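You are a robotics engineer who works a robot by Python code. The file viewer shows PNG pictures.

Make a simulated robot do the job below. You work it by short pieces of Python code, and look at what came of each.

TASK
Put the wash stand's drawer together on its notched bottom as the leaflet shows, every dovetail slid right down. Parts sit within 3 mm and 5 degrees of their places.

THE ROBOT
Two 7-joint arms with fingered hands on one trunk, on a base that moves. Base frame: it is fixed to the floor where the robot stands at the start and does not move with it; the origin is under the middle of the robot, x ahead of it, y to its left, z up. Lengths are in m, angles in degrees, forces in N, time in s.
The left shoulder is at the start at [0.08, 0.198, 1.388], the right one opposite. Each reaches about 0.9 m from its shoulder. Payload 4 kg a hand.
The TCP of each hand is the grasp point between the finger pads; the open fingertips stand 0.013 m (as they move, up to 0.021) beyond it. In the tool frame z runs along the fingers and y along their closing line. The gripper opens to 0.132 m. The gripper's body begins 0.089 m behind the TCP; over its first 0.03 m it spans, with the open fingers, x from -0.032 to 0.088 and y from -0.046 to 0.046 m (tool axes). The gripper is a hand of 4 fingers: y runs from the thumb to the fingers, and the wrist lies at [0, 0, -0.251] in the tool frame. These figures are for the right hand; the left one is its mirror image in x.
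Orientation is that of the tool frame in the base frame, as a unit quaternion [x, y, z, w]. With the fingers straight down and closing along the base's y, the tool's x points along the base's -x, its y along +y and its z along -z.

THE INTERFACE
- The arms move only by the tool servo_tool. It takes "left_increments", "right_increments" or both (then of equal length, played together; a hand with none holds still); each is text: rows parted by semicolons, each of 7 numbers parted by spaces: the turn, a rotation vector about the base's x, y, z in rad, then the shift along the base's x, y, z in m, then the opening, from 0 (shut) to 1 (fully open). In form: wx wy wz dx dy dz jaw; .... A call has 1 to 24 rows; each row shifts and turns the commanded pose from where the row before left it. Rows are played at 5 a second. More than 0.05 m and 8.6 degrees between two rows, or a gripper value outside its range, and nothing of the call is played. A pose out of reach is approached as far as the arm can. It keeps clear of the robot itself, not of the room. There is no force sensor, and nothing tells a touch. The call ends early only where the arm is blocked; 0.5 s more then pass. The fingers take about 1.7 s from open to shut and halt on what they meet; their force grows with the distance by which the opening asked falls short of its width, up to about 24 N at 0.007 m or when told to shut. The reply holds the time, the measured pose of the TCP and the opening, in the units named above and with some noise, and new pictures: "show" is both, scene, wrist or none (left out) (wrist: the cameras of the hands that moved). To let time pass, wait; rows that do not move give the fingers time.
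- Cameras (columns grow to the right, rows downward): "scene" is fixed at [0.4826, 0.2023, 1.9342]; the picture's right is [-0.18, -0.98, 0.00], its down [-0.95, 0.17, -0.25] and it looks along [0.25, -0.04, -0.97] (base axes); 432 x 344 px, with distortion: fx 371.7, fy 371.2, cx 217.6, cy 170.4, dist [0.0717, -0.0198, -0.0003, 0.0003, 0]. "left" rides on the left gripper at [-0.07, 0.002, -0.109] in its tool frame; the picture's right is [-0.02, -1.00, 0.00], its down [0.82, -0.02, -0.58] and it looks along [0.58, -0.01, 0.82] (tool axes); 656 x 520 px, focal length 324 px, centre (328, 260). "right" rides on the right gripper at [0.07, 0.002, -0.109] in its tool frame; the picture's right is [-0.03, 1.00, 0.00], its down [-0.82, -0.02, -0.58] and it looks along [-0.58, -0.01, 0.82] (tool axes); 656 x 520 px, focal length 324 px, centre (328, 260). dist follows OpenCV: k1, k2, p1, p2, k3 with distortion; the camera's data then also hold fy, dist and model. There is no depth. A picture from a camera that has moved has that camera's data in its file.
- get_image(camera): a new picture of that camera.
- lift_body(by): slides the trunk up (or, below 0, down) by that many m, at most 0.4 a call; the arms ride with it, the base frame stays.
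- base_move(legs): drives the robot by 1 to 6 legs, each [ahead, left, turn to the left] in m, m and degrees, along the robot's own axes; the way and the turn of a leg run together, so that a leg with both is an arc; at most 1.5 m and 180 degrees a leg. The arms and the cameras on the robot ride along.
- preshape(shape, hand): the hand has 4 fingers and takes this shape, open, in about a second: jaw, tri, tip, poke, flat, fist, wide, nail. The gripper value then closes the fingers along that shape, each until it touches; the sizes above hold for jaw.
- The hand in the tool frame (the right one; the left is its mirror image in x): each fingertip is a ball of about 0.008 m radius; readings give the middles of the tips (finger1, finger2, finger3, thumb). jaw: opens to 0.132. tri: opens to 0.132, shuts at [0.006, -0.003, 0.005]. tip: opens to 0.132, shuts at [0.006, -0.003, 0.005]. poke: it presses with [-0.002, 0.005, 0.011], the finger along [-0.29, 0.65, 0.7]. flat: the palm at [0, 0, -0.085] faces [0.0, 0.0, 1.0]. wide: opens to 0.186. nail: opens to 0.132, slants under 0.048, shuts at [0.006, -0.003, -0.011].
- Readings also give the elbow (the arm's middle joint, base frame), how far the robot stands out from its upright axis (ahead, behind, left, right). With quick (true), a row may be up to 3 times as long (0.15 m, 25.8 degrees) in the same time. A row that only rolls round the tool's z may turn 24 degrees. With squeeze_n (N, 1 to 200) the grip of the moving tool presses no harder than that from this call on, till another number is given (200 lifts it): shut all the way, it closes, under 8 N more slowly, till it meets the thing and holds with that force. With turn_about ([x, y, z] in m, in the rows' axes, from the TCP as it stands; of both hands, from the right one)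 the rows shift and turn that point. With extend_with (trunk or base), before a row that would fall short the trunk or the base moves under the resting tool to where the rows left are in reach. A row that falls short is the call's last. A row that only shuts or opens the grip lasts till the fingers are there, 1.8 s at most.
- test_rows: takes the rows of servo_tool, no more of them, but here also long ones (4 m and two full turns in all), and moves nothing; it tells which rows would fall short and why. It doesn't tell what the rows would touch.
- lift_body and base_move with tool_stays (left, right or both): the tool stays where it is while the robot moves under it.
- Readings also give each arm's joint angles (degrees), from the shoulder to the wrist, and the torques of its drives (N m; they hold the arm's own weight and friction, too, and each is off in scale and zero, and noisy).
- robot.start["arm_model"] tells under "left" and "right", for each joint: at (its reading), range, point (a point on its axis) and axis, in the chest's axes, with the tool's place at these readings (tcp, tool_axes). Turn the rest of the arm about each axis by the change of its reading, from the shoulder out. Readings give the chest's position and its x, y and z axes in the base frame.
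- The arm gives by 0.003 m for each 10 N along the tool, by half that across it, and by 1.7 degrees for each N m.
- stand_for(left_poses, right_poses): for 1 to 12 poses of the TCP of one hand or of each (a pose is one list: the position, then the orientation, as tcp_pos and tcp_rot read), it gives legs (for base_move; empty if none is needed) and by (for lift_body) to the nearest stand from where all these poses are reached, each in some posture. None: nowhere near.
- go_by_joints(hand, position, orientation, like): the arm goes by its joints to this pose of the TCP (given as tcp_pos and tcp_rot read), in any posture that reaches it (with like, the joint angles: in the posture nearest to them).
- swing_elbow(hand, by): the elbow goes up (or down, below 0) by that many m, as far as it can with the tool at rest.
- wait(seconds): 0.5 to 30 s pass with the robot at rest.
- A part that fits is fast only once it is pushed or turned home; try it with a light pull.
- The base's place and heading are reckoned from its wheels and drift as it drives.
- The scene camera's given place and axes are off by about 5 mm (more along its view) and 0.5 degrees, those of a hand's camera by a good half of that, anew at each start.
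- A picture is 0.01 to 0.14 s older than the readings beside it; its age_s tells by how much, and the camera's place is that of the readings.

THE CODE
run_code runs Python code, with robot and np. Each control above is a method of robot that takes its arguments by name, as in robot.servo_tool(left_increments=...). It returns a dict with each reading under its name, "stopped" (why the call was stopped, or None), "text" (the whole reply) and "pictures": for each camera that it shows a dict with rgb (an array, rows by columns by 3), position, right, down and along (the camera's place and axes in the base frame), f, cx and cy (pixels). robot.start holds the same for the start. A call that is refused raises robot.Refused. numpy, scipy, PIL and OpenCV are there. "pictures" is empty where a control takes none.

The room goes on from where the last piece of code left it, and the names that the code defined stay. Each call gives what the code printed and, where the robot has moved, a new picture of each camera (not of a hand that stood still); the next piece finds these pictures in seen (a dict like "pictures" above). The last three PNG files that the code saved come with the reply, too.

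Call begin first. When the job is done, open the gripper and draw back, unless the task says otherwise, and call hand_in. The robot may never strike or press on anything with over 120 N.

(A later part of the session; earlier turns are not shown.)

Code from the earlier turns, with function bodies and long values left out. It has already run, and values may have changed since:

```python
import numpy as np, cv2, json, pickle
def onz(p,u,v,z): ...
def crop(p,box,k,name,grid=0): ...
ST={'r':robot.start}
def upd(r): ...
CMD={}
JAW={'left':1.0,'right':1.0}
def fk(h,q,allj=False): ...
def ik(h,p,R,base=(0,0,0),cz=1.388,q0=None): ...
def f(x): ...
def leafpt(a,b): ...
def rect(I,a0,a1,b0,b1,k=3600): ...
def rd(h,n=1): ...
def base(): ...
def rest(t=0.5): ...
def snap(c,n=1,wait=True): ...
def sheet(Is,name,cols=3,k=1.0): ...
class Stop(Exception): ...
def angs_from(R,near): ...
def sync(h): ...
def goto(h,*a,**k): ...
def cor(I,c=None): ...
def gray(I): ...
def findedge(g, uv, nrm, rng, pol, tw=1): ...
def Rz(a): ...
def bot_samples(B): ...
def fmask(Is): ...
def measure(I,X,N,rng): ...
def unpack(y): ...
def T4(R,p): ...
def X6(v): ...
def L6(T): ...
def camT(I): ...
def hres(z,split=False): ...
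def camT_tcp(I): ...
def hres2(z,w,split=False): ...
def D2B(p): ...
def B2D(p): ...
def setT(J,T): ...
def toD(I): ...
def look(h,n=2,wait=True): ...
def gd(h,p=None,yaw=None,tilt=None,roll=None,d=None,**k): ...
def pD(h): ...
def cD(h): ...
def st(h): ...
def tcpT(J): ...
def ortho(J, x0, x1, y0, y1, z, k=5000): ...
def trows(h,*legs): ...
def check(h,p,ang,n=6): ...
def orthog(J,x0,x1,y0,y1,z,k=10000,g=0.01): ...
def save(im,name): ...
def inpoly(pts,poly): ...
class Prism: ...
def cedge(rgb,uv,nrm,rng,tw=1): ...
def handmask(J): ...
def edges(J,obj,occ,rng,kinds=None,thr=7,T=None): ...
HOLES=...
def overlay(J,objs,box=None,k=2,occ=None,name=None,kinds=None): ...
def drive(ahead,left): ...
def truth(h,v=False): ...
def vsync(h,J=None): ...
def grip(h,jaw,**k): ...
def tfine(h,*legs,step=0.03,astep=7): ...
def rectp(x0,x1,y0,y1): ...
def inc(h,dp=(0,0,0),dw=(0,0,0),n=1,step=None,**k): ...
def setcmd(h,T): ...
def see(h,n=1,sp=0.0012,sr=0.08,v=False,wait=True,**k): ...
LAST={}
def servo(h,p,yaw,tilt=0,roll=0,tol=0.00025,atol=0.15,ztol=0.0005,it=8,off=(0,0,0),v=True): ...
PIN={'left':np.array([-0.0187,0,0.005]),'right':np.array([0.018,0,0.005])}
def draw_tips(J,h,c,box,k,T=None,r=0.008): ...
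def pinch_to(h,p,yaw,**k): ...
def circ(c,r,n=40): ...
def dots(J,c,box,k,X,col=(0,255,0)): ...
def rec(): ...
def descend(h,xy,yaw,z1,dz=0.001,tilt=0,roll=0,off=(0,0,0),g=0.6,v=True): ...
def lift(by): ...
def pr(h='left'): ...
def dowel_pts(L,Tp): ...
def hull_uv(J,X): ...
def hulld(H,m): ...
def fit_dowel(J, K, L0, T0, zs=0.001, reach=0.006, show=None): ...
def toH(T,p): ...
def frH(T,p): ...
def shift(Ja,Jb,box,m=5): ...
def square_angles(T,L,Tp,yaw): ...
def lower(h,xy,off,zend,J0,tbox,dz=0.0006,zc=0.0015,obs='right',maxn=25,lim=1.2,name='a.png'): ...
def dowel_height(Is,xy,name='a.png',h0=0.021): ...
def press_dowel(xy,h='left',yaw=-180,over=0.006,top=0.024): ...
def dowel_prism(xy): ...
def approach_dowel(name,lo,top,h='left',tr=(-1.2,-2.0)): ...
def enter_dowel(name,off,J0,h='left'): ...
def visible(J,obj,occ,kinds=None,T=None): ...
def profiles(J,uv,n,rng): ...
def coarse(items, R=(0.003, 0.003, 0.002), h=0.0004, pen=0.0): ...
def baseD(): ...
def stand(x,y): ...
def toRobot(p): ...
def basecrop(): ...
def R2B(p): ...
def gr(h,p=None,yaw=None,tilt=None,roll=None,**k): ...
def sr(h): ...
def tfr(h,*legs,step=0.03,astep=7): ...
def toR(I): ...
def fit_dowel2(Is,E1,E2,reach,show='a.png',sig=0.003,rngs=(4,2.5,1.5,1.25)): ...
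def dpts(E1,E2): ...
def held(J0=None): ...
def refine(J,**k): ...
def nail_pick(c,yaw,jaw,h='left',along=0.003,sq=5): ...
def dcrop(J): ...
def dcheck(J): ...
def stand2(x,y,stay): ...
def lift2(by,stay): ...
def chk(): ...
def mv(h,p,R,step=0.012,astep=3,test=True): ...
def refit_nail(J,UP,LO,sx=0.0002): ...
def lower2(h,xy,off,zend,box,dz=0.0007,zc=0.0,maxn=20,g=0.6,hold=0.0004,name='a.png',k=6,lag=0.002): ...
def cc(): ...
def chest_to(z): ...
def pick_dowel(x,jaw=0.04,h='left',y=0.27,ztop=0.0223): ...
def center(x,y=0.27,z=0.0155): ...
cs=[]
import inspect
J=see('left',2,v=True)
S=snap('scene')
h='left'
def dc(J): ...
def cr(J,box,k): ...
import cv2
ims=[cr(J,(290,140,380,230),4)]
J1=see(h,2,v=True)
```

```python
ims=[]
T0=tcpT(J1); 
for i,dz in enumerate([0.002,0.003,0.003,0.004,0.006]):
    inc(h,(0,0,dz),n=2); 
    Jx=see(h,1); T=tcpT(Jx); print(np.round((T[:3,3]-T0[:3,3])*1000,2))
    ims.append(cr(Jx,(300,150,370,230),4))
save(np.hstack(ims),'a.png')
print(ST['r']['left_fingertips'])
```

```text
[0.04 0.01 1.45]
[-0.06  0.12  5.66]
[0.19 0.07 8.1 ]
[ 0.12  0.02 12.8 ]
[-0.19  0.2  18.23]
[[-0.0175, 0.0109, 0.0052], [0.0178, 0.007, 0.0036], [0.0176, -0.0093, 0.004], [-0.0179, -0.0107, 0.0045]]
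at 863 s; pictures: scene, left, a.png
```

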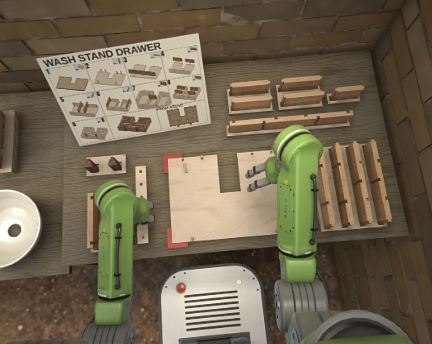

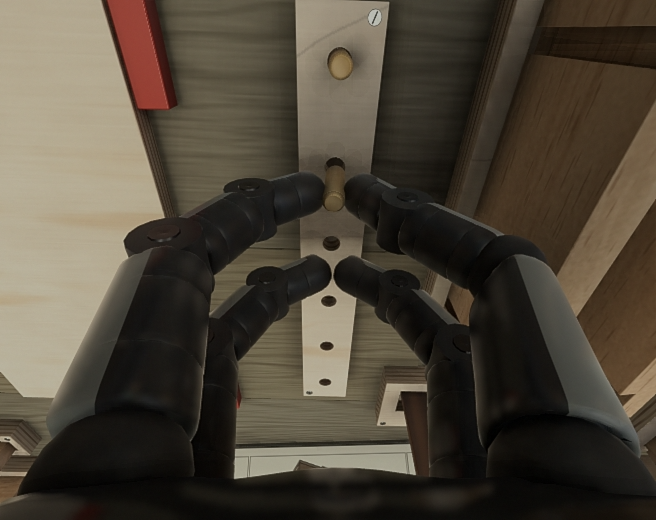

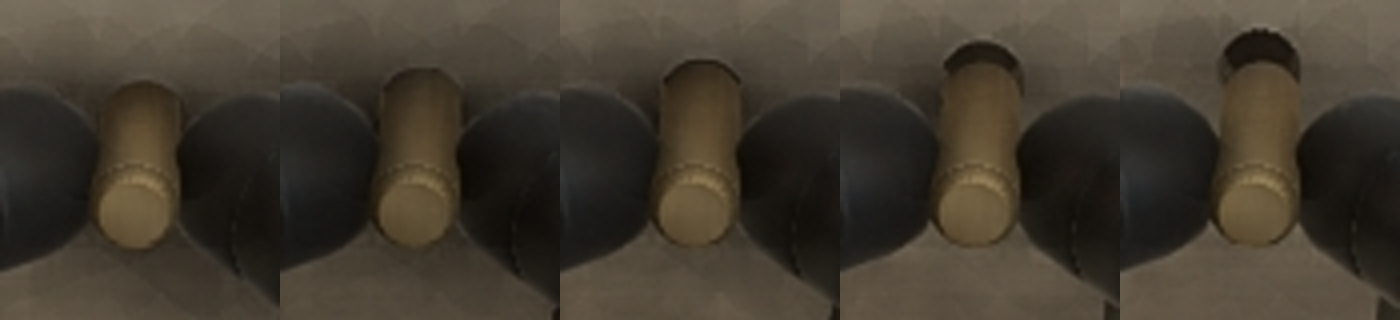

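```python
Jin=Jx
inc(h,(0,0,0.06),step=0.01)
p,R_=CMD[h] if False else (None,None)
sr('left'); sr('right')
gd(h,(-0.02,0.20,0.11),-180,0,0,step=0.015)
sr('left')
stand(-0.40,-0.09)
print(baseD()); st('left'); st('right')
J=see(h,1,v=True,R=0.007,sp=0.003,sr=0.3)
save(cr(J,(300,150,370,230),4),'a.png')
```

```text
left 864.3 R [377.  166.  929.1] [-180.2    0.2    0.1] [-5.7, -33.4, 53.8, 92.1, 59.1, -146.7, -25.1] el [0.08 0.19 1.1 ] chest 1.3826 w 0.0079 [0.476, 0.275, 0.275, 0.304]
right 864.3 R [ 417.2 -223.9  998.4] [-0.3  0.1 -0.1] [3.9, -37.1, 83.2, 68.1, 116.6, 152.0, 22.7] el [ 0.12 -0.2   1.16] chest 1.3826 w 0.132 [0.476, 0.275, 0.275, 0.304]
left 866.2 R [400.9  95.7 941. ] [-180.2    0.2    0.1] [-17.3, -28.0, 58.9, 81.5, 59.2, -146.8, -13.5] el [0.12 0.19 1.11] chest 1.3826 w 0.0079 [0.476, 0.275, 0.289, 0.304]
base at [-0.397  -0.0907] [0.282, 0.0785, -5.5] None
[-0.397  -0.0907]
left t=868.5 D=[  3.6   7.1 110.3] ang=[-179.5    0.1    0. ] err=[0. 0. 0.] w=7.3 q=[-17.3, -28.0, 58.9, 81.6, 59.2, -146.8, -13.5] el=[-0.28  0.1   0.28]
right t=868.5 D=[  21.9 -311.6  169.1] ang=[ 0.4  0.1 -0.2] err=[0. 0. 0.] w=132.0 q=[4.0, -37.2, 83.2, 68.2, 116.6, 152.0, 22.7] el=[-0.27 -0.29  0.33]
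  refine left (88, 88, 0.04) shift [-1.73  0.95  0.55] [ 0.04 -0.02  0.16] bias [-1.6 -2.6  0.1]
at 869 s; pictures: scene, right, left, a.png
```

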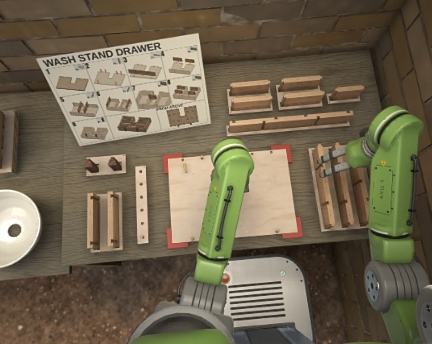

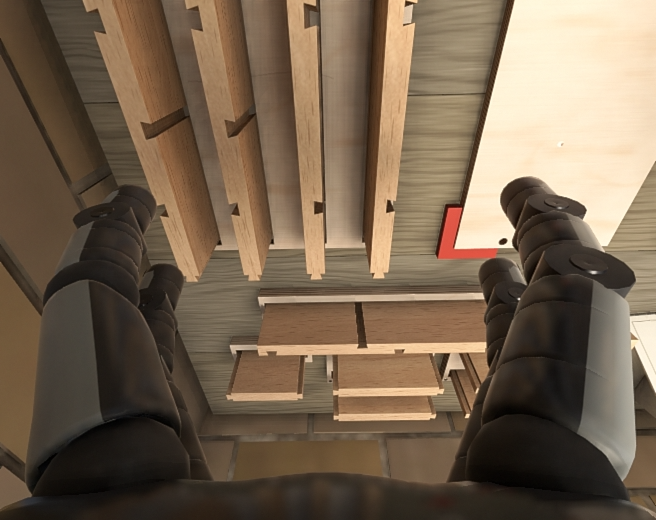

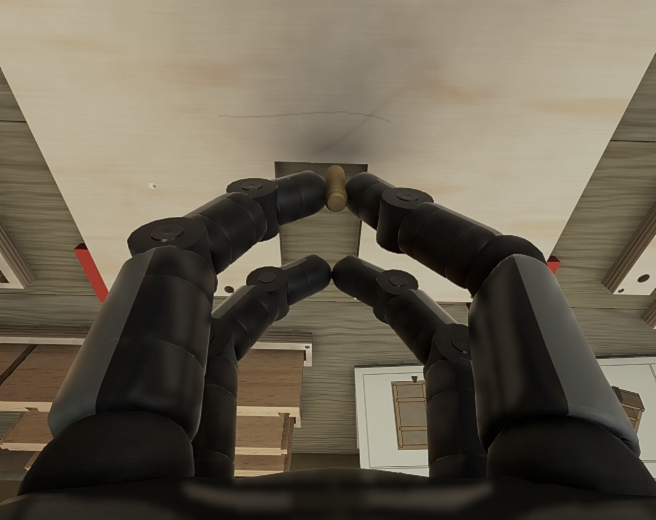

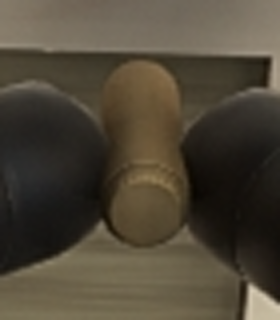

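```python
print(ST['r']['left_fingertips'], ST['r']['left_width'])
gd('right',(0.11,-0.25,0.15),80,-10,0,step=0.02,astep=6)
Jr=see('right',1,v=True,R=0.007,sp=0.003,sr=0.3)
J=see(h,1,v=True)
print(ST['r']['left_fingertips'], ST['r']['left_width'])
save(cr(J,(300,150,370,230),4),'a.png')
```

```text
[[-0.0174, 0.0107, 0.0046], [0.0178, 0.007, 0.0036], [0.0181, -0.0086, 0.004], [-0.018, -0.0109, 0.0051]] 0.0067
  refine right (309, 314, 0.11) shift [-0.72 -1.24 -0.72] [-0.04 -0.01 -0.08] bias [-2.7 -2.9 -0.3]
  refine left (92, 92, 0.05) shift [-0.35  0.11  0.15] [ 0.04 -0.02  0.02] bias [-1.7 -2.6  0.1]
[[-0.0174, 0.0107, 0.0046], [0.0178, 0.007, 0.0036], [0.0181, -0.0086, 0.004], [-0.018, -0.0109, 0.0051]] 0.0067
at 873 s; pictures: scene, right, a.png
```

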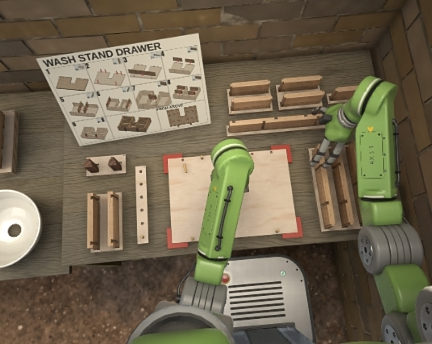

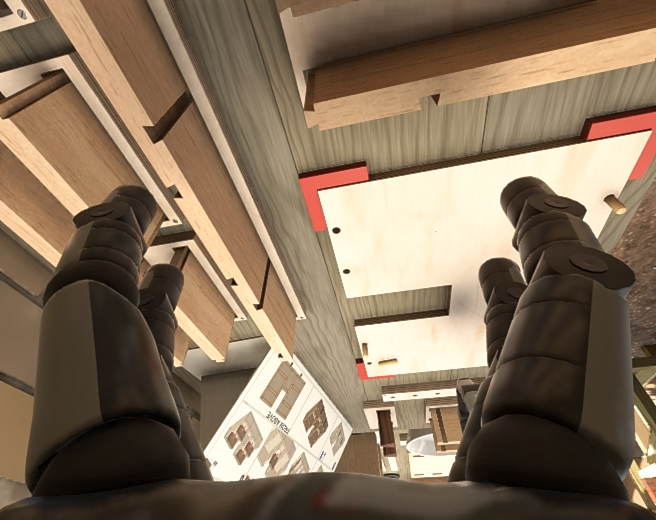

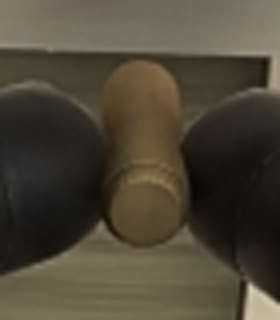

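```python
vsync(h,J); vsync('right',Jr)
hx,hy=HOLES['BR1']
gd(h,(hx+0.0176,hy,0.07),-180,0,0,step=0.015)
gd(h,(hx+0.0176,hy,0.042),-180,0,0,step=0.008)
gd('right',(0.105,-0.215,0.095),82,-10,0,step=0.015,astep=5)
J=see(h,2,v=True); Jr=see('right',2,v=True)
T=tcpT(J); print(np.round(T[:3,3],4))
lo=np.array([-0.0176,0.0,0.0265]); top=np.array([-0.0176,0.0,-0.002])
out=fit_dowel2([J,Jr],frH(T,lo),frH(T,top),0.002)
print(out)
```

```text
refine left (85, 90, 0.11) shift [-0.97 -1.91 -0.72] [-0.   -0.03 -0.05] bias [-1.8 -2.9  0. ]
  refine right (264, 288, 0.13) shift [ 0.02 -0.49  1.74] [-0.02 -0.01 -0.04] bias [-2.7 -3.  -0. ]
[ 0.1396 -0.0806  0.0412]
Traceback (most recent call last):
  File "code98", line 9, in <module>
    out=fit_dowel2([J,Jr],frH(T,lo),frH(T,top),0.002)
TypeError: 'float' object is not iterable
at 880 s; pictures: scene, right, left
```

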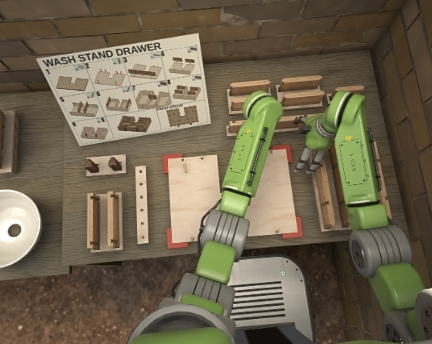

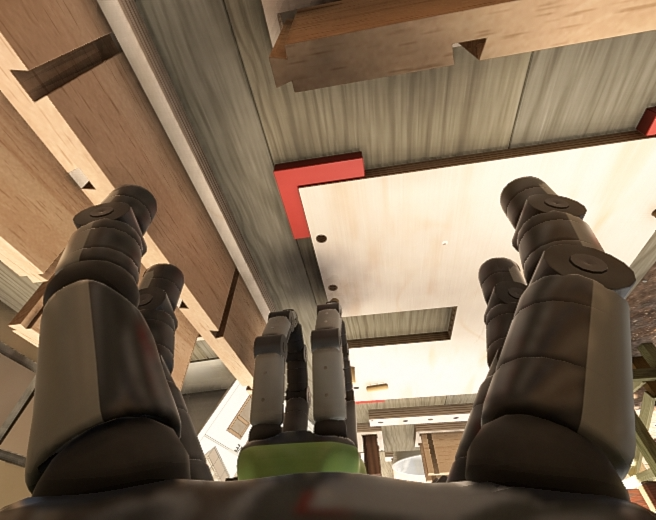

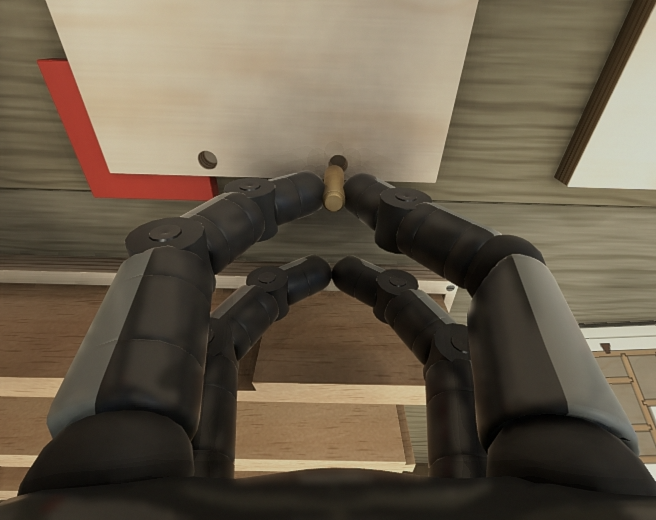

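```python
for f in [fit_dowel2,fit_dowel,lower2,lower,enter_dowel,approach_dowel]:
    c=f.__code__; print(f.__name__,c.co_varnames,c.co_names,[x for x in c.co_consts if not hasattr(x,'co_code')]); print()
save(np.hstack([cr(J,(300,145,370,225),7),cr(Jr,(300,260,370,340),7)]),'a.png')
print(ST['r']['left_fingertips'])
```

```text
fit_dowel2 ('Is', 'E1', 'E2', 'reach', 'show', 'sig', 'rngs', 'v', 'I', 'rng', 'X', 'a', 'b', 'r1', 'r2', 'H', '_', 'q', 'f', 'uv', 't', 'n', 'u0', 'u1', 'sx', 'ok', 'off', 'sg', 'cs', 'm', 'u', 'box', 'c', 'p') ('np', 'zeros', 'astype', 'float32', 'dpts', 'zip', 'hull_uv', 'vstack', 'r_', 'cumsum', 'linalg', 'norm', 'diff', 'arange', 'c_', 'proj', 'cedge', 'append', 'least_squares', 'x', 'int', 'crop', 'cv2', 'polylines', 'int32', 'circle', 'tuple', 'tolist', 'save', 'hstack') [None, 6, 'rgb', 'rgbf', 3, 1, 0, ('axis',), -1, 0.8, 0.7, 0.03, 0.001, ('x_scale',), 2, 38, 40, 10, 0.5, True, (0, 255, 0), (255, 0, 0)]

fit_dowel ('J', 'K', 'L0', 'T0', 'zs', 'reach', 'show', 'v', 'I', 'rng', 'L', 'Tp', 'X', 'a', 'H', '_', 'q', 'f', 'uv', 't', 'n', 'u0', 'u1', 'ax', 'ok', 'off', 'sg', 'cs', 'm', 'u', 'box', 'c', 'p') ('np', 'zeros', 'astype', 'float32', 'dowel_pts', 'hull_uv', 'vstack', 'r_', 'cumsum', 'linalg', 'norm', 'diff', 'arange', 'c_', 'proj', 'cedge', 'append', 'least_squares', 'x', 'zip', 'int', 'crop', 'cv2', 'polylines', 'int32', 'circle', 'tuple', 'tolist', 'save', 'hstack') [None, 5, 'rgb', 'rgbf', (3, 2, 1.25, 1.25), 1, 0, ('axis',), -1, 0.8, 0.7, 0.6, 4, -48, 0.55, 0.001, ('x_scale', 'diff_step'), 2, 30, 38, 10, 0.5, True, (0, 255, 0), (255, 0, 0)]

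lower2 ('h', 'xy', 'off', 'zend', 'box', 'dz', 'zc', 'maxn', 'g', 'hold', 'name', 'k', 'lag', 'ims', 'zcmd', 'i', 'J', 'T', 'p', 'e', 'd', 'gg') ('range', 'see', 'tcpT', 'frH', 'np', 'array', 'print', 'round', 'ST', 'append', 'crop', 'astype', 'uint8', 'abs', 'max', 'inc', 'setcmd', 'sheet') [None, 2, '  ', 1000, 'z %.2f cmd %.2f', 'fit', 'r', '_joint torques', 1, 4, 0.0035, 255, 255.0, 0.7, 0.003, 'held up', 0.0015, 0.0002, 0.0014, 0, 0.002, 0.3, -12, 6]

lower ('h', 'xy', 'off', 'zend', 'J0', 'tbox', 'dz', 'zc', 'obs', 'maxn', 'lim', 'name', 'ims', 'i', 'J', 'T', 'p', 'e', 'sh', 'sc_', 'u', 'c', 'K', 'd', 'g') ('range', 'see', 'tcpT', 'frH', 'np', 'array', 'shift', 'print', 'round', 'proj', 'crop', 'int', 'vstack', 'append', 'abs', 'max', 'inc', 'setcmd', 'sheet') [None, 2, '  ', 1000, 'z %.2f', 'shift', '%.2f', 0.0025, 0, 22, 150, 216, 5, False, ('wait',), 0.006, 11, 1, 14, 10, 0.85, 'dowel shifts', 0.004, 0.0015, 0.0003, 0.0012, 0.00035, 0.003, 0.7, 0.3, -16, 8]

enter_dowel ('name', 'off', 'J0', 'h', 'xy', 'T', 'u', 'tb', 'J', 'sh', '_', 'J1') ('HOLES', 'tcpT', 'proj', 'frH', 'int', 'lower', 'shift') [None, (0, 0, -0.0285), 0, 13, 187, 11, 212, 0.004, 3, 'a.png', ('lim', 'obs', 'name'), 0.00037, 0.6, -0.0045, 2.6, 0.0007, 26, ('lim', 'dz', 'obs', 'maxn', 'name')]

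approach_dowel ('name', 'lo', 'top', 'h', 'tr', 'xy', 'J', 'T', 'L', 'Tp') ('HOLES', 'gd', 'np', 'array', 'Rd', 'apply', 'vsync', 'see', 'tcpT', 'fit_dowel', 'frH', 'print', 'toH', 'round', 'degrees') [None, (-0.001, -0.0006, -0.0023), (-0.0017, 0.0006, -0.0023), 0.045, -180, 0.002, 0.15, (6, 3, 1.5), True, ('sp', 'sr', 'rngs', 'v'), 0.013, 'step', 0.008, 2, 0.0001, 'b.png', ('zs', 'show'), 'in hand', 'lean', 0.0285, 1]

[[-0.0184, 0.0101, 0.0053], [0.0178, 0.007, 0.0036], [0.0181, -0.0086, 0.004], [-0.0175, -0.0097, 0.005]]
at 880 s; pictures: a.png
```

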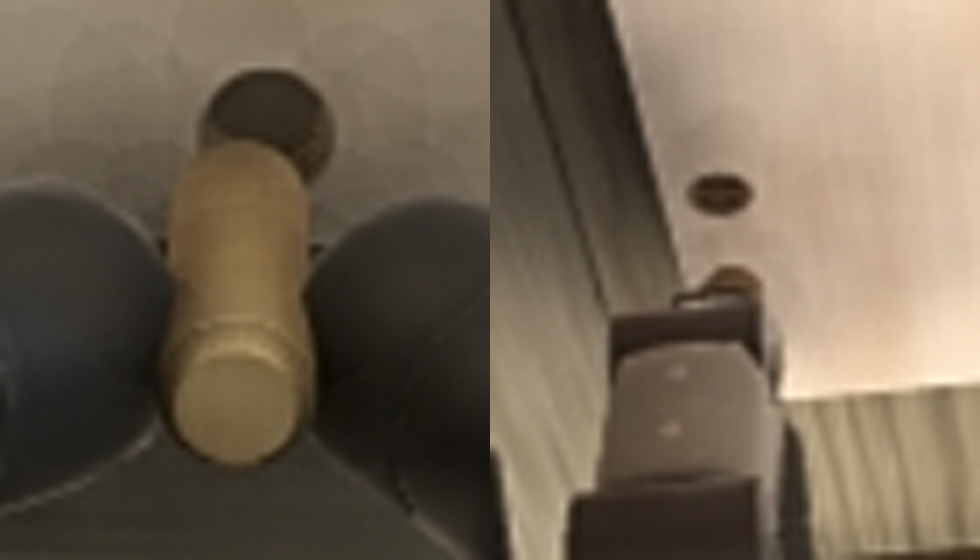

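```python
T=tcpT(J)
lo=np.array([-0.0176,0.0003,0.0253]); top=np.array([-0.0176,0.0,-0.002])
try:
    out=fit_dowel(J,None,frH(T,lo),frH(T,top),zs=0.0001,show='b.png'); print(out)
    L,Tp=out[:2]; print('in hand',np.round(toH(T,L)*1000,2),np.round(toH(T,Tp)*1000,2))
except Exception as e: print('err',repr(e))
try:
    out=fit_dowel2([J,Jr],frH(T,lo+[0,0,0.0015]),frH(T,top),[(0.008,0.005),(0.002,0)],show='a.png',sig=0.001); print(out)
    print('in hand',np.round(toH(T,out[0])*1000,2),np.round(toH(T,out[1])*1000,2))
except Exception as e: print('err',repr(e))
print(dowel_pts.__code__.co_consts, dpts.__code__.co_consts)
```

```text
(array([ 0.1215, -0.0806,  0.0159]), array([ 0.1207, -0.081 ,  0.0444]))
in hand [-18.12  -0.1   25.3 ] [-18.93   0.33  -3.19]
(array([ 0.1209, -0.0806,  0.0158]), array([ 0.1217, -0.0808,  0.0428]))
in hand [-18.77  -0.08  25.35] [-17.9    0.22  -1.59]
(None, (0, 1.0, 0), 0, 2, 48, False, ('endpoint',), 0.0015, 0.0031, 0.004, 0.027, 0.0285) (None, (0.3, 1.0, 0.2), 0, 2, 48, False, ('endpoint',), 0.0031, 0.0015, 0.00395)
at 880 s; pictures: b.png, a.png
```

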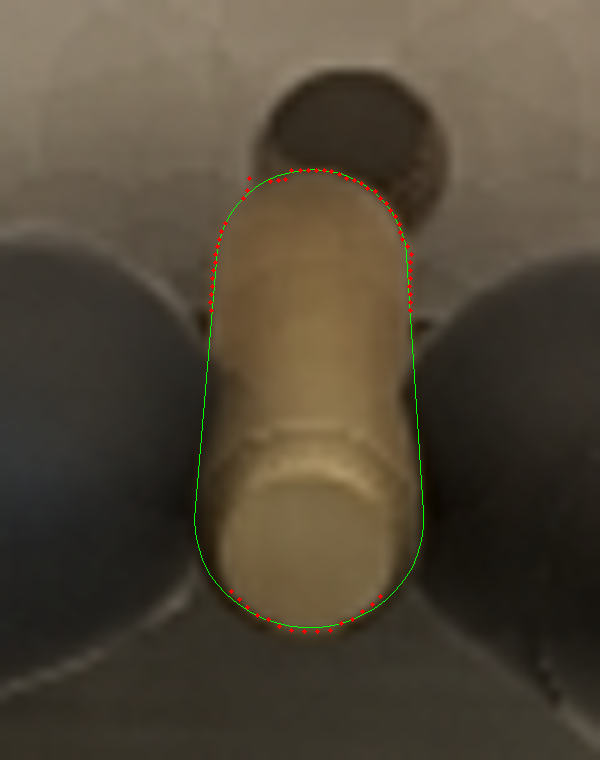

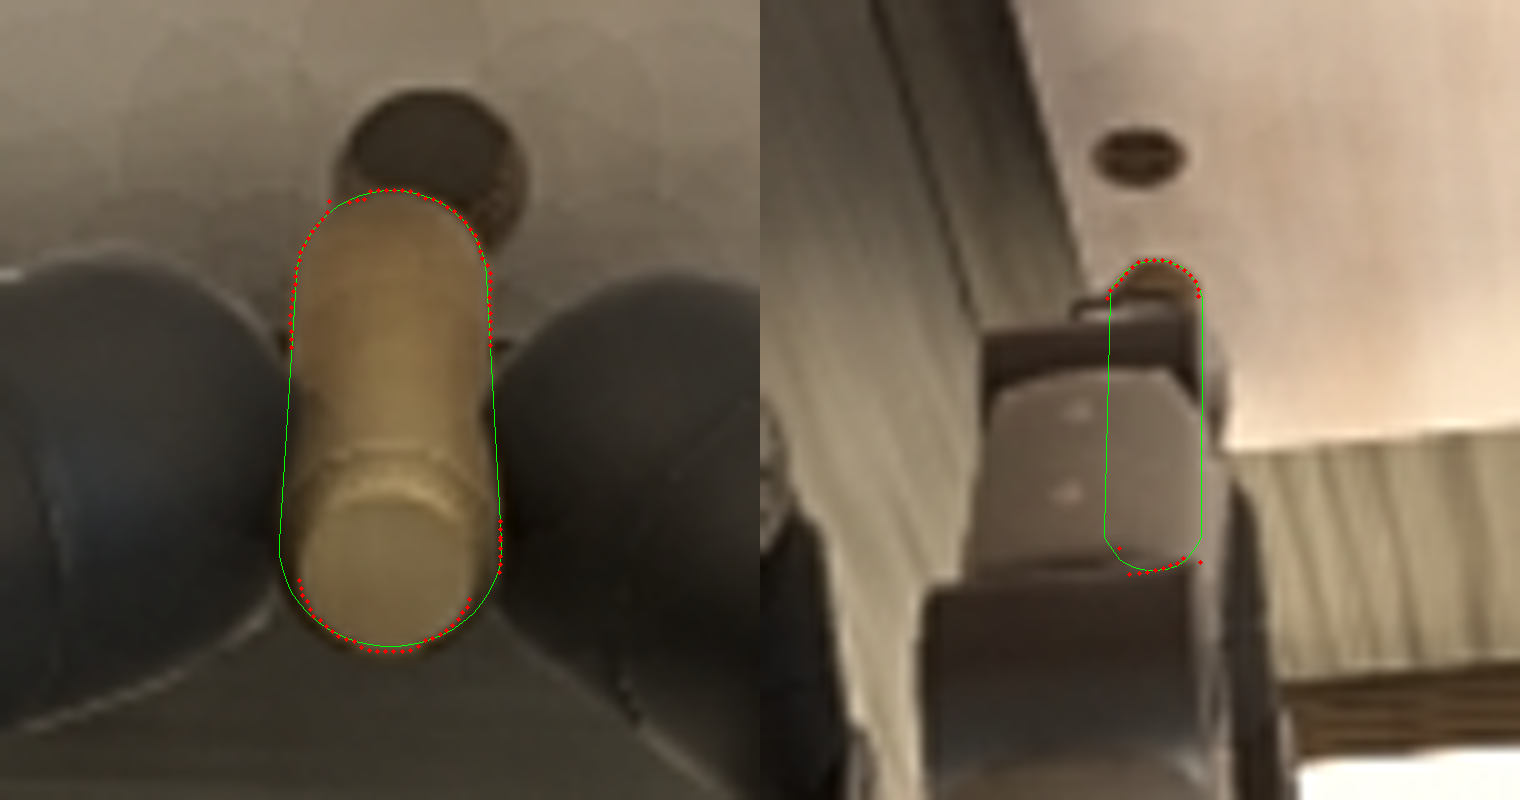

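```python
off=np.array([-0.0185,-0.0001,0.0244])
e=np.array([hx,hy])-frH(T,off)[:2]; print(e)
inc(h,(e[0],e[1],-0.005),n=3)
out=lower2(h,(hx,hy),off,0.0035,(305,145,365,220),dz=0.001)
Jr=see('right',2,v=True); J=LAST[h] if isinstance(LAST,dict) else LAST
save(np.hstack([cr(J,(300,145,370,225),7),cr(Jr,(300,260,370,340),7)]),'b.png')
```

```text
[0.0013 0.0019]
   [ 0.75 -1.02] z 11.50 cmd 11.50 (79, 84, 0.09) [14.57, 10.36, 6.7]
   [0.2  0.04] z 10.43 cmd 10.00 (79, 86, 0.09) [14.98, 10.09, 6.24]
   [0.09 0.54] z 9.22 cmd 8.93 (77, 82, 0.11) [14.63, 10.58, 6.83]
   [-0.   0.3] z 7.63 cmd 7.72 (76, 82, 0.09) [14.76, 10.28, 6.92]
   [-0.12 -0.01] z 6.03 cmd 6.13 (73, 79, 0.13) [14.77, 10.72, 6.75]
   [-0.27 -0.63] z 4.78 cmd 4.53 (71, 76, 0.09) [14.99, 10.33, 6.35]
   [-0.29 -0.29] z 3.05 cmd 3.28 (71, 76, 0.07) [14.64, 10.39, 6.78]
  refine right (266, 288, 0.12) shift [ 0.05 -0.39  1.45] [-0.02 -0.01 -0.02] bias [-2.7 -3.   0.2]
at 888 s; pictures: scene, left, b.png
```

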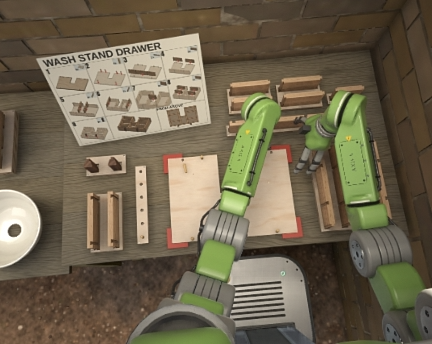

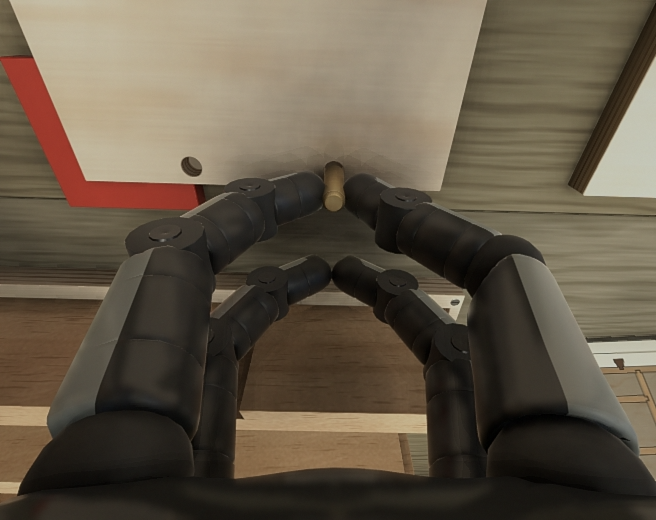

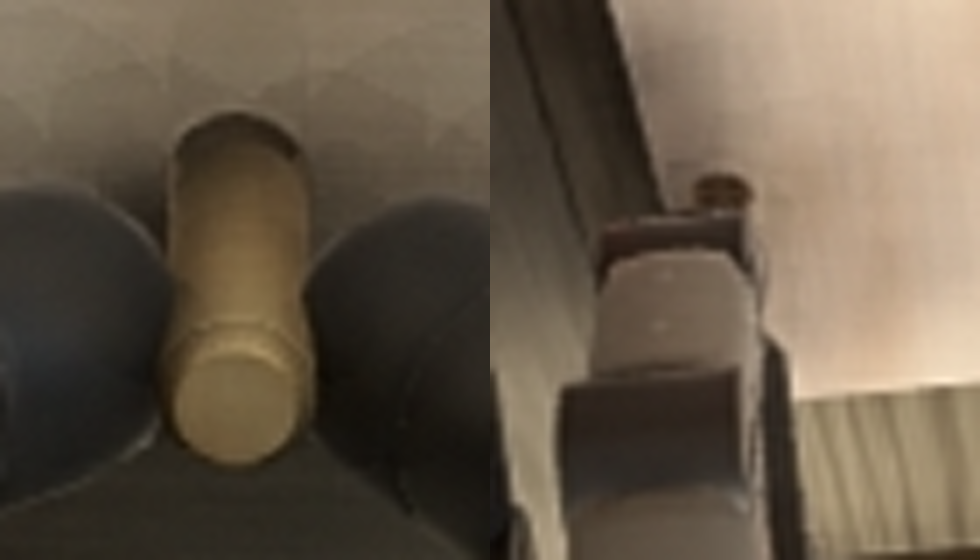

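```python
Jb=J
out=lower2(h,(hx,hy),off,-0.0012,(305,145,365,220),dz=0.0007)
J=LAST[h]
Jr=see('right',2)
save(np.hstack([cr(Jb,(300,145,370,225),6),cr(J,(300,145,370,225),6),cr(Jr,(300,260,370,340),6)]),'b.png')
```

```text
[-0.3  -0.29] z 3.03 cmd 3.03 (71, 76, 0.06) [14.95, 10.44, 6.73]
   [0.62 0.03] z 2.26 cmd 1.53 (72, 75, 0.1) [14.84, 10.31, 6.68]
   [-0.05 -0.11] z 0.32 cmd 0.83 (68, 71, 0.08) [14.39, 10.05, 6.71]
   [-0.05 -0.11] z 0.33 cmd 0.13 (68, 71, 0.08) [14.61, 10.12, 6.25]
   [-0.05  0.22] z -0.07 cmd -0.57 (68, 70, 0.11) [14.31, 10.12, 6.33]
   [ 0.1  -0.14] z -1.18 cmd -1.27 (66, 67, 0.08) [14.22, 10.29, 6.33]
   [0.07 0.2 ] z -1.50 cmd -1.97 (66, 67, 0.06) [14.31, 9.68, 6.29]
at 895 s; pictures: scene, left, b.png
```

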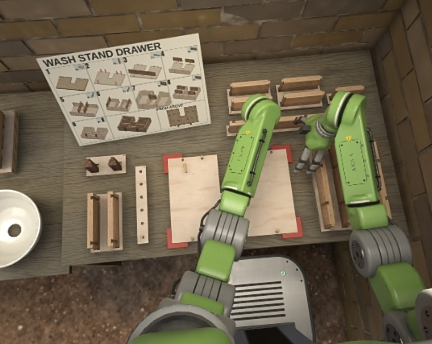

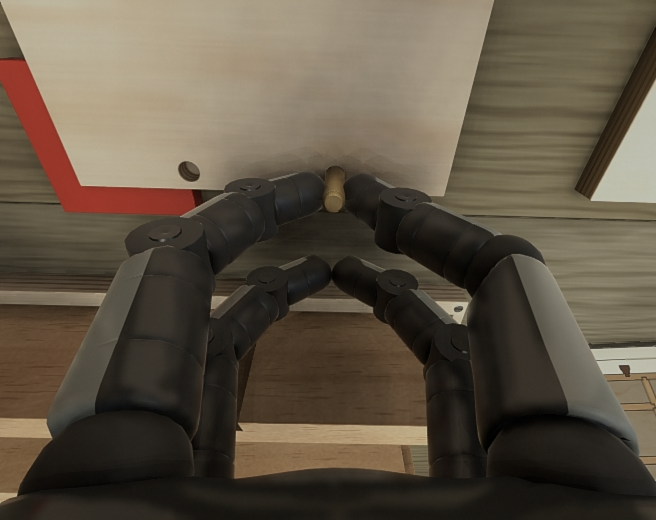

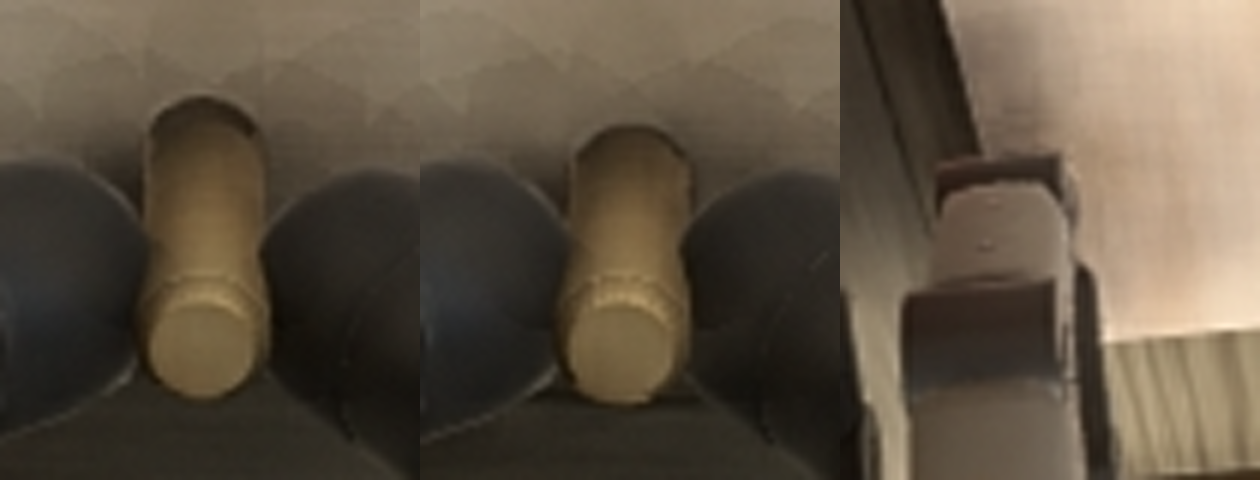

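```python
Jb=J
out=lower2(h,(hx,hy),off,-0.0040,(305,145,365,220),dz=0.0007)
J=LAST[h]
save(np.hstack([cr(Jb,(300,145,370,225),6),cr(J,(300,145,370,225),6)]),'b.png')
```

```text
[0.09 0.2 ] z -1.51 cmd -1.51 (64, 65, 0.06) [14.52, 10.26, 6.5]
   [0.11 0.49] z -1.81 cmd -2.21 (64, 65, 0.09) [14.14, 9.6, 6.27]
   [0.23 0.09] z -2.92 cmd -2.91 (63, 64, 0.05) [14.36, 10.24, 6.72]
   [0.19 0.38] z -3.22 cmd -3.61 (61, 62, 0.07) [14.17, 9.92, 6.37]
   [ 0.16 -0.17] z -3.49 cmd -4.31 (62, 64, 0.08) [13.96, 9.87, 6.07]
   [ 0.09 -0.51] z -4.99 cmd -5.01 (60, 61, 0.07) [13.56, 9.82, 6.33]
at 900 s; pictures: scene, left, b.png
```

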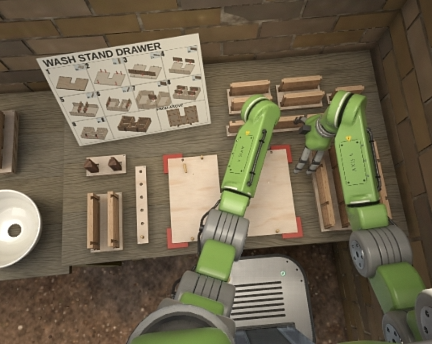

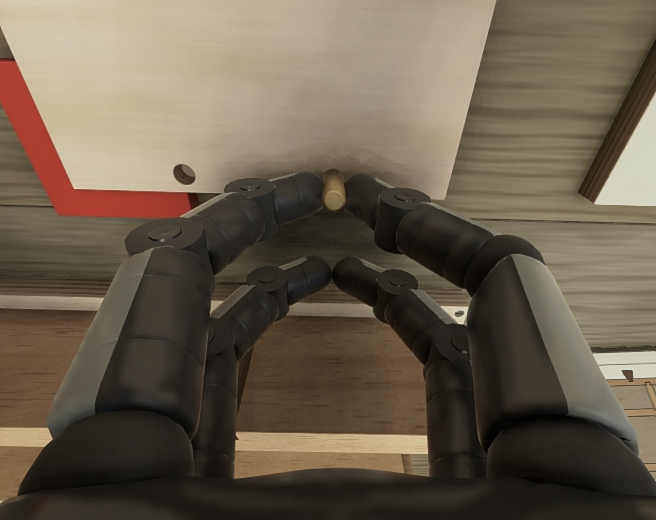

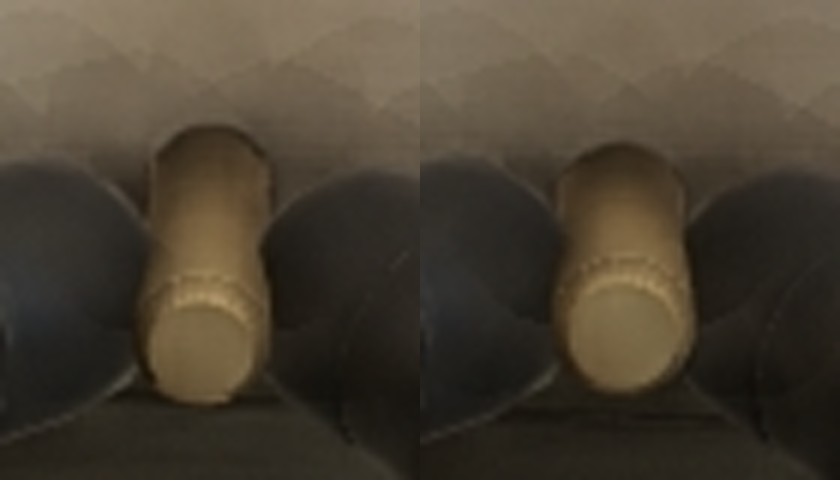

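```python
grip(h,0.2); rest(0.3)
inc(h,(0,0,0.028),step=0.008)
J=see(h,2,v=True); Jr=see('right',2)
print(dowel_height([J,Jr],(hx,hy),name='a.png',h0=0.024))
```

```text
Traceback (most recent call last):
  File "code104", line 1, in <module>
    grip(h,0.2); rest(0.3)
                 ~~~~^^^^^
Refused: 0.3 is not a number from 0.5 to 30
at 902 s; pictures: scene, left
```

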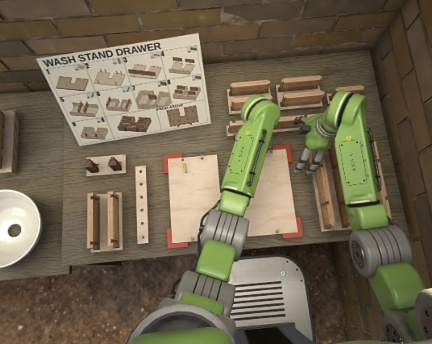

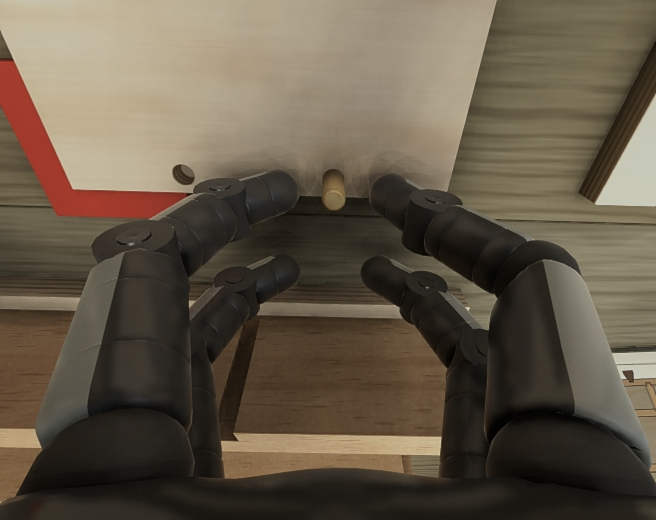

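```python
inc(h,(0,0,0.028),step=0.008)
J=see(h,2,v=True); Jr=see('right',2)
print(dowel_height([J,Jr],(hx,hy),name='b.png',h0=0.024))
press_dowel((hx,hy),top=0.020,over=0.008)
J=see(h,2,v=True); Jr=see('right',2)
print(dowel_height([J,Jr],(hx,hy),name='a.png',h0=0.020))
```

```text
refine left (87, 93, 0.1) shift [0.69 0.   0.19] [-0.04 -0.   -0.06] bias [-2.4 -4.2 -0.2]
[-2.22 -0.01 24.05]
  cmd 37.8 [ 0.6  0.3 36.7] [[-17.8, 5.2, 5.0], [-18.9, -4.6, 4.6]] [15.2, 10.29, 6.36]
  cmd 34.8 [ 0.8  0.  35.4] [[-18.3, 5.4, 6.1], [-18.2, -5.6, 4.8]] [14.32, 10.36, 5.96]
  cmd 31.8 [ 0.7 -0.6 33.2] [[-18.3, 5.4, 6.1], [-18.2, -5.6, 4.8]] [12.65, 9.16, 5.77]
  cmd 28.8 [ 0.9 -1.5 31.2] [[-18.0, 4.0, 5.3], [-17.7, -5.2, 4.9]] [11.58, 7.68, 5.13]
  cmd 25.8 [ 2.2 -1.8 29.1] [[-18.0, 4.0, 5.3], [-18.2, -5.1, 4.0]] [9.85, 7.07, 3.98]
  cmd 22.8 [ 0.1 -0.8 23.3] [[-17.7, 2.7, 4.1], [-17.3, -4.3, 3.4]] [13.63, 9.2, 5.55]
  cmd 19.8 [ 0.8 -1.1 21.9] [[-17.7, 2.7, 4.1], [-17.3, -4.3, 3.4]] [12.67, 9.18, 5.11]
  refine left (89, 95, 0.07) shift [-0.   -0.23 -0.09] [ 0.02 -0.01 -0.08] bias [-2.6 -4.  -0.4]
[ 0.83 -0.86 17.78]
at 920 s; pictures: scene, left, b.png, a.png
```

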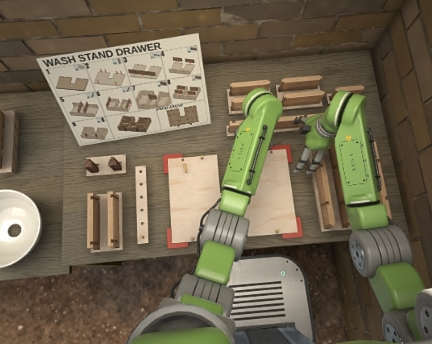

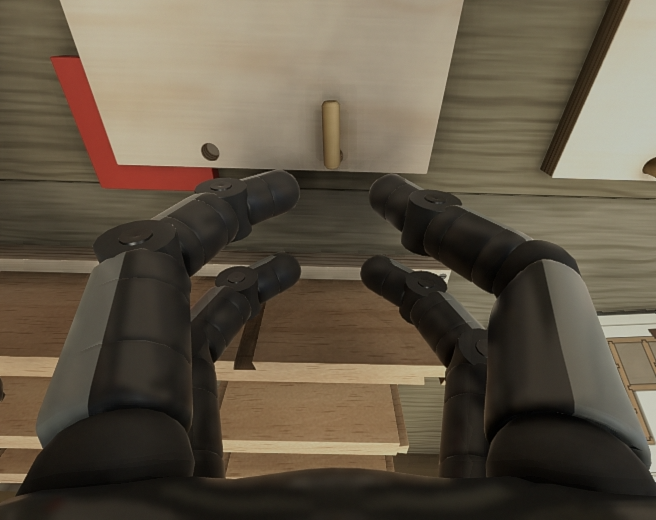

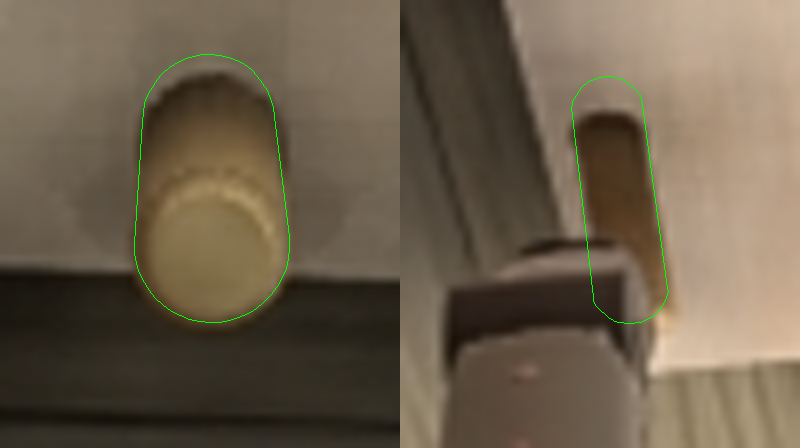

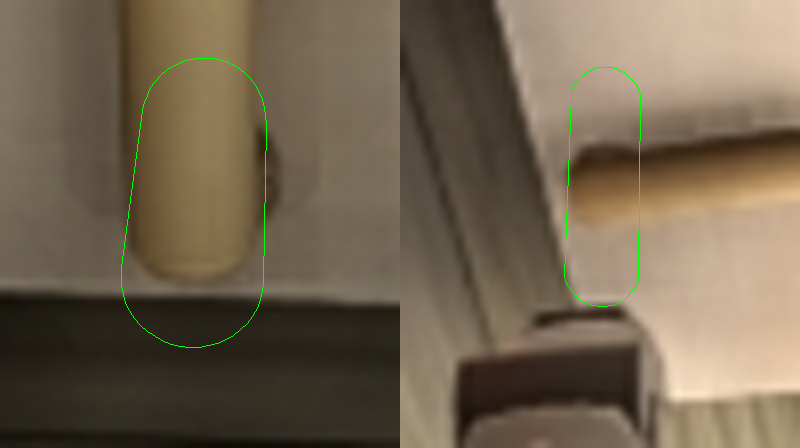

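```python
E1=onz(J,331,166,0.004); E2=onz(J,330.5,102,0.004); print(E1,E2)
out=fit_dowel2([J,Jr],E1,E2,[(0.014,0.014),(0.014,0.014)],show='a.png',sig=0.003); print(out, np.linalg.norm(out[0]-out[1]))
c=nail_pick.__code__; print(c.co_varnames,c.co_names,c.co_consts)
c=refit_nail.__code__; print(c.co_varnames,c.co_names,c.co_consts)
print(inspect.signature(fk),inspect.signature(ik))
print(robot.start['arm_model']['left'])
```

```text
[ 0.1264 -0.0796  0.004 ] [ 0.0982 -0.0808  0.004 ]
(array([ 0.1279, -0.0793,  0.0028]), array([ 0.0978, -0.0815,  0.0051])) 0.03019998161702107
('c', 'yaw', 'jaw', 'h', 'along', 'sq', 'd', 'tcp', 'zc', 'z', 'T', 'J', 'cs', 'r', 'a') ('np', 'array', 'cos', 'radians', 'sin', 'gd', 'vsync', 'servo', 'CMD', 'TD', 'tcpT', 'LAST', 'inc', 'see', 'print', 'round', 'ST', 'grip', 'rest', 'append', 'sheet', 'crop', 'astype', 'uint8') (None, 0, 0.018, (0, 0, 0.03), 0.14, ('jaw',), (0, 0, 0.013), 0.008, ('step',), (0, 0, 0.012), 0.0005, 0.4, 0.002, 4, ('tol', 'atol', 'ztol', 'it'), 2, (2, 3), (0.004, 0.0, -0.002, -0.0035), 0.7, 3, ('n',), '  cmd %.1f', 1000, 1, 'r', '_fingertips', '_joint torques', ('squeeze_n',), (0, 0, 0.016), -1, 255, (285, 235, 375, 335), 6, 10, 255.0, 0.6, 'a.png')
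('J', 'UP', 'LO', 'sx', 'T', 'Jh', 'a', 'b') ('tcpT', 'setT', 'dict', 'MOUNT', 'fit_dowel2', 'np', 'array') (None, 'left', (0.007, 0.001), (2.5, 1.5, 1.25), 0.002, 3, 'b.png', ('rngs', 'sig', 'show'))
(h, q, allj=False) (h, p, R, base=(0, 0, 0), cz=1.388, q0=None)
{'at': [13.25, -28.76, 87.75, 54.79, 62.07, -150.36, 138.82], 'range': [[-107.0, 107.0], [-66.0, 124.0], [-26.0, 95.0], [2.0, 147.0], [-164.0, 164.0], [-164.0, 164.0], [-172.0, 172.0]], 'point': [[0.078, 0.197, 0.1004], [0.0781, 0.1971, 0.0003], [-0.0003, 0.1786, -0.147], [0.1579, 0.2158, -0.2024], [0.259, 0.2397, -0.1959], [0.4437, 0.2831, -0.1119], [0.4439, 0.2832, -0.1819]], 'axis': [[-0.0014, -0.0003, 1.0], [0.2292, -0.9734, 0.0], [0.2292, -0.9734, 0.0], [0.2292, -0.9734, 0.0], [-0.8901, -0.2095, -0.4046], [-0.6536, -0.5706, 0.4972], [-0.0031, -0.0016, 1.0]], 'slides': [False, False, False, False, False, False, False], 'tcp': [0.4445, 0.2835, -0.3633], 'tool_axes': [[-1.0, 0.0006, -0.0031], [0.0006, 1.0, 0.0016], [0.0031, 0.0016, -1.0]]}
at 920 s; pictures: a.png
```

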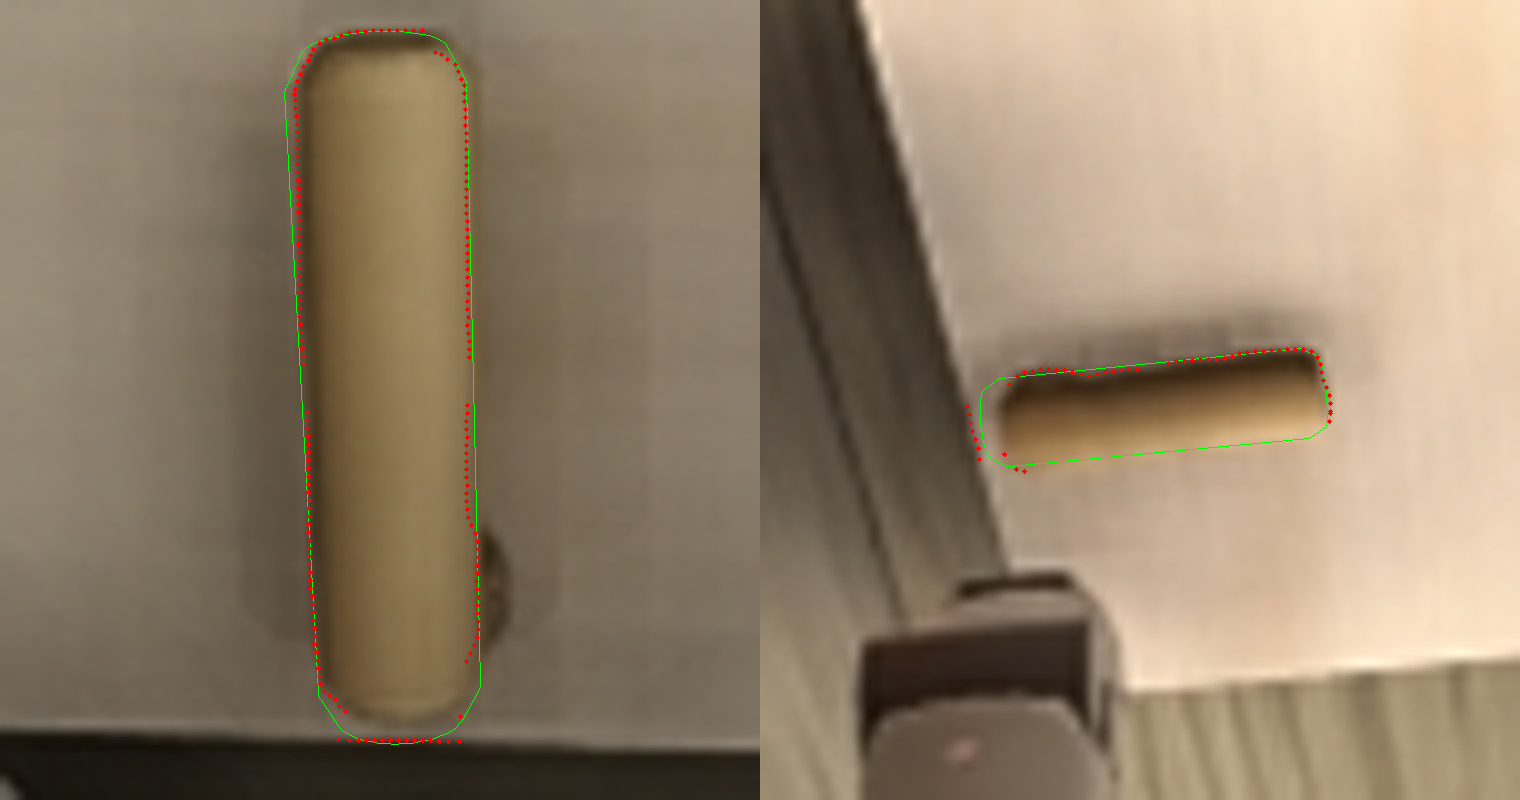

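```python
gd('right',(0.105,-0.27,0.13),82,-10,0,step=0.02)
gd(h,(0.10,-0.03,0.10),-180,0,0,step=0.02)
gd(h,(0.10,-0.03,0.10),-90,0,0,step=0.02,astep=8)
gd(h,(0.12,-0.07,0.09),2,0,0,step=0.02,astep=8)
upd(robot.preshape(shape='nail',hand='left')); JAW['left']=1.0
grip(h,0.14)
gd(h,(0.137,-0.079,0.045),2,0,0,step=0.012)
J=see(h,2,v=True,R=0.005,sp=0.003,sr=0.3); Jr=see('right',2,v=True)
st(h)
save(np.hstack([cr(J,(260,200,400,340),4),cr(Jr,(260,200,400,340),4)]),'a.png')
```

```text
refine left (55, 61, 0.06) shift [ 0.64  0.72 -0.23] [ 0.02  0.11 -0.04] bias [-2.1 -3.4 -0.6]
  refine right (264, 296, 0.16) shift [-0.08 -1.01 -0.3 ] [-0.05 -0.    0.03] bias [-2.6 -3.3  0.5]
left t=934.2 D=[139.9 -75.3  42.7] ang=[ 2.5 -0.2  0.1] err=[ 2.9  3.7 -2.3] w=17.1 q=[-22.2, 7.0, 55.7, 25.8, 33.9, -106.9, 148.2] el=[-0.15  0.04  0.34]
at 934 s; pictures: scene, right, left, a.png
```

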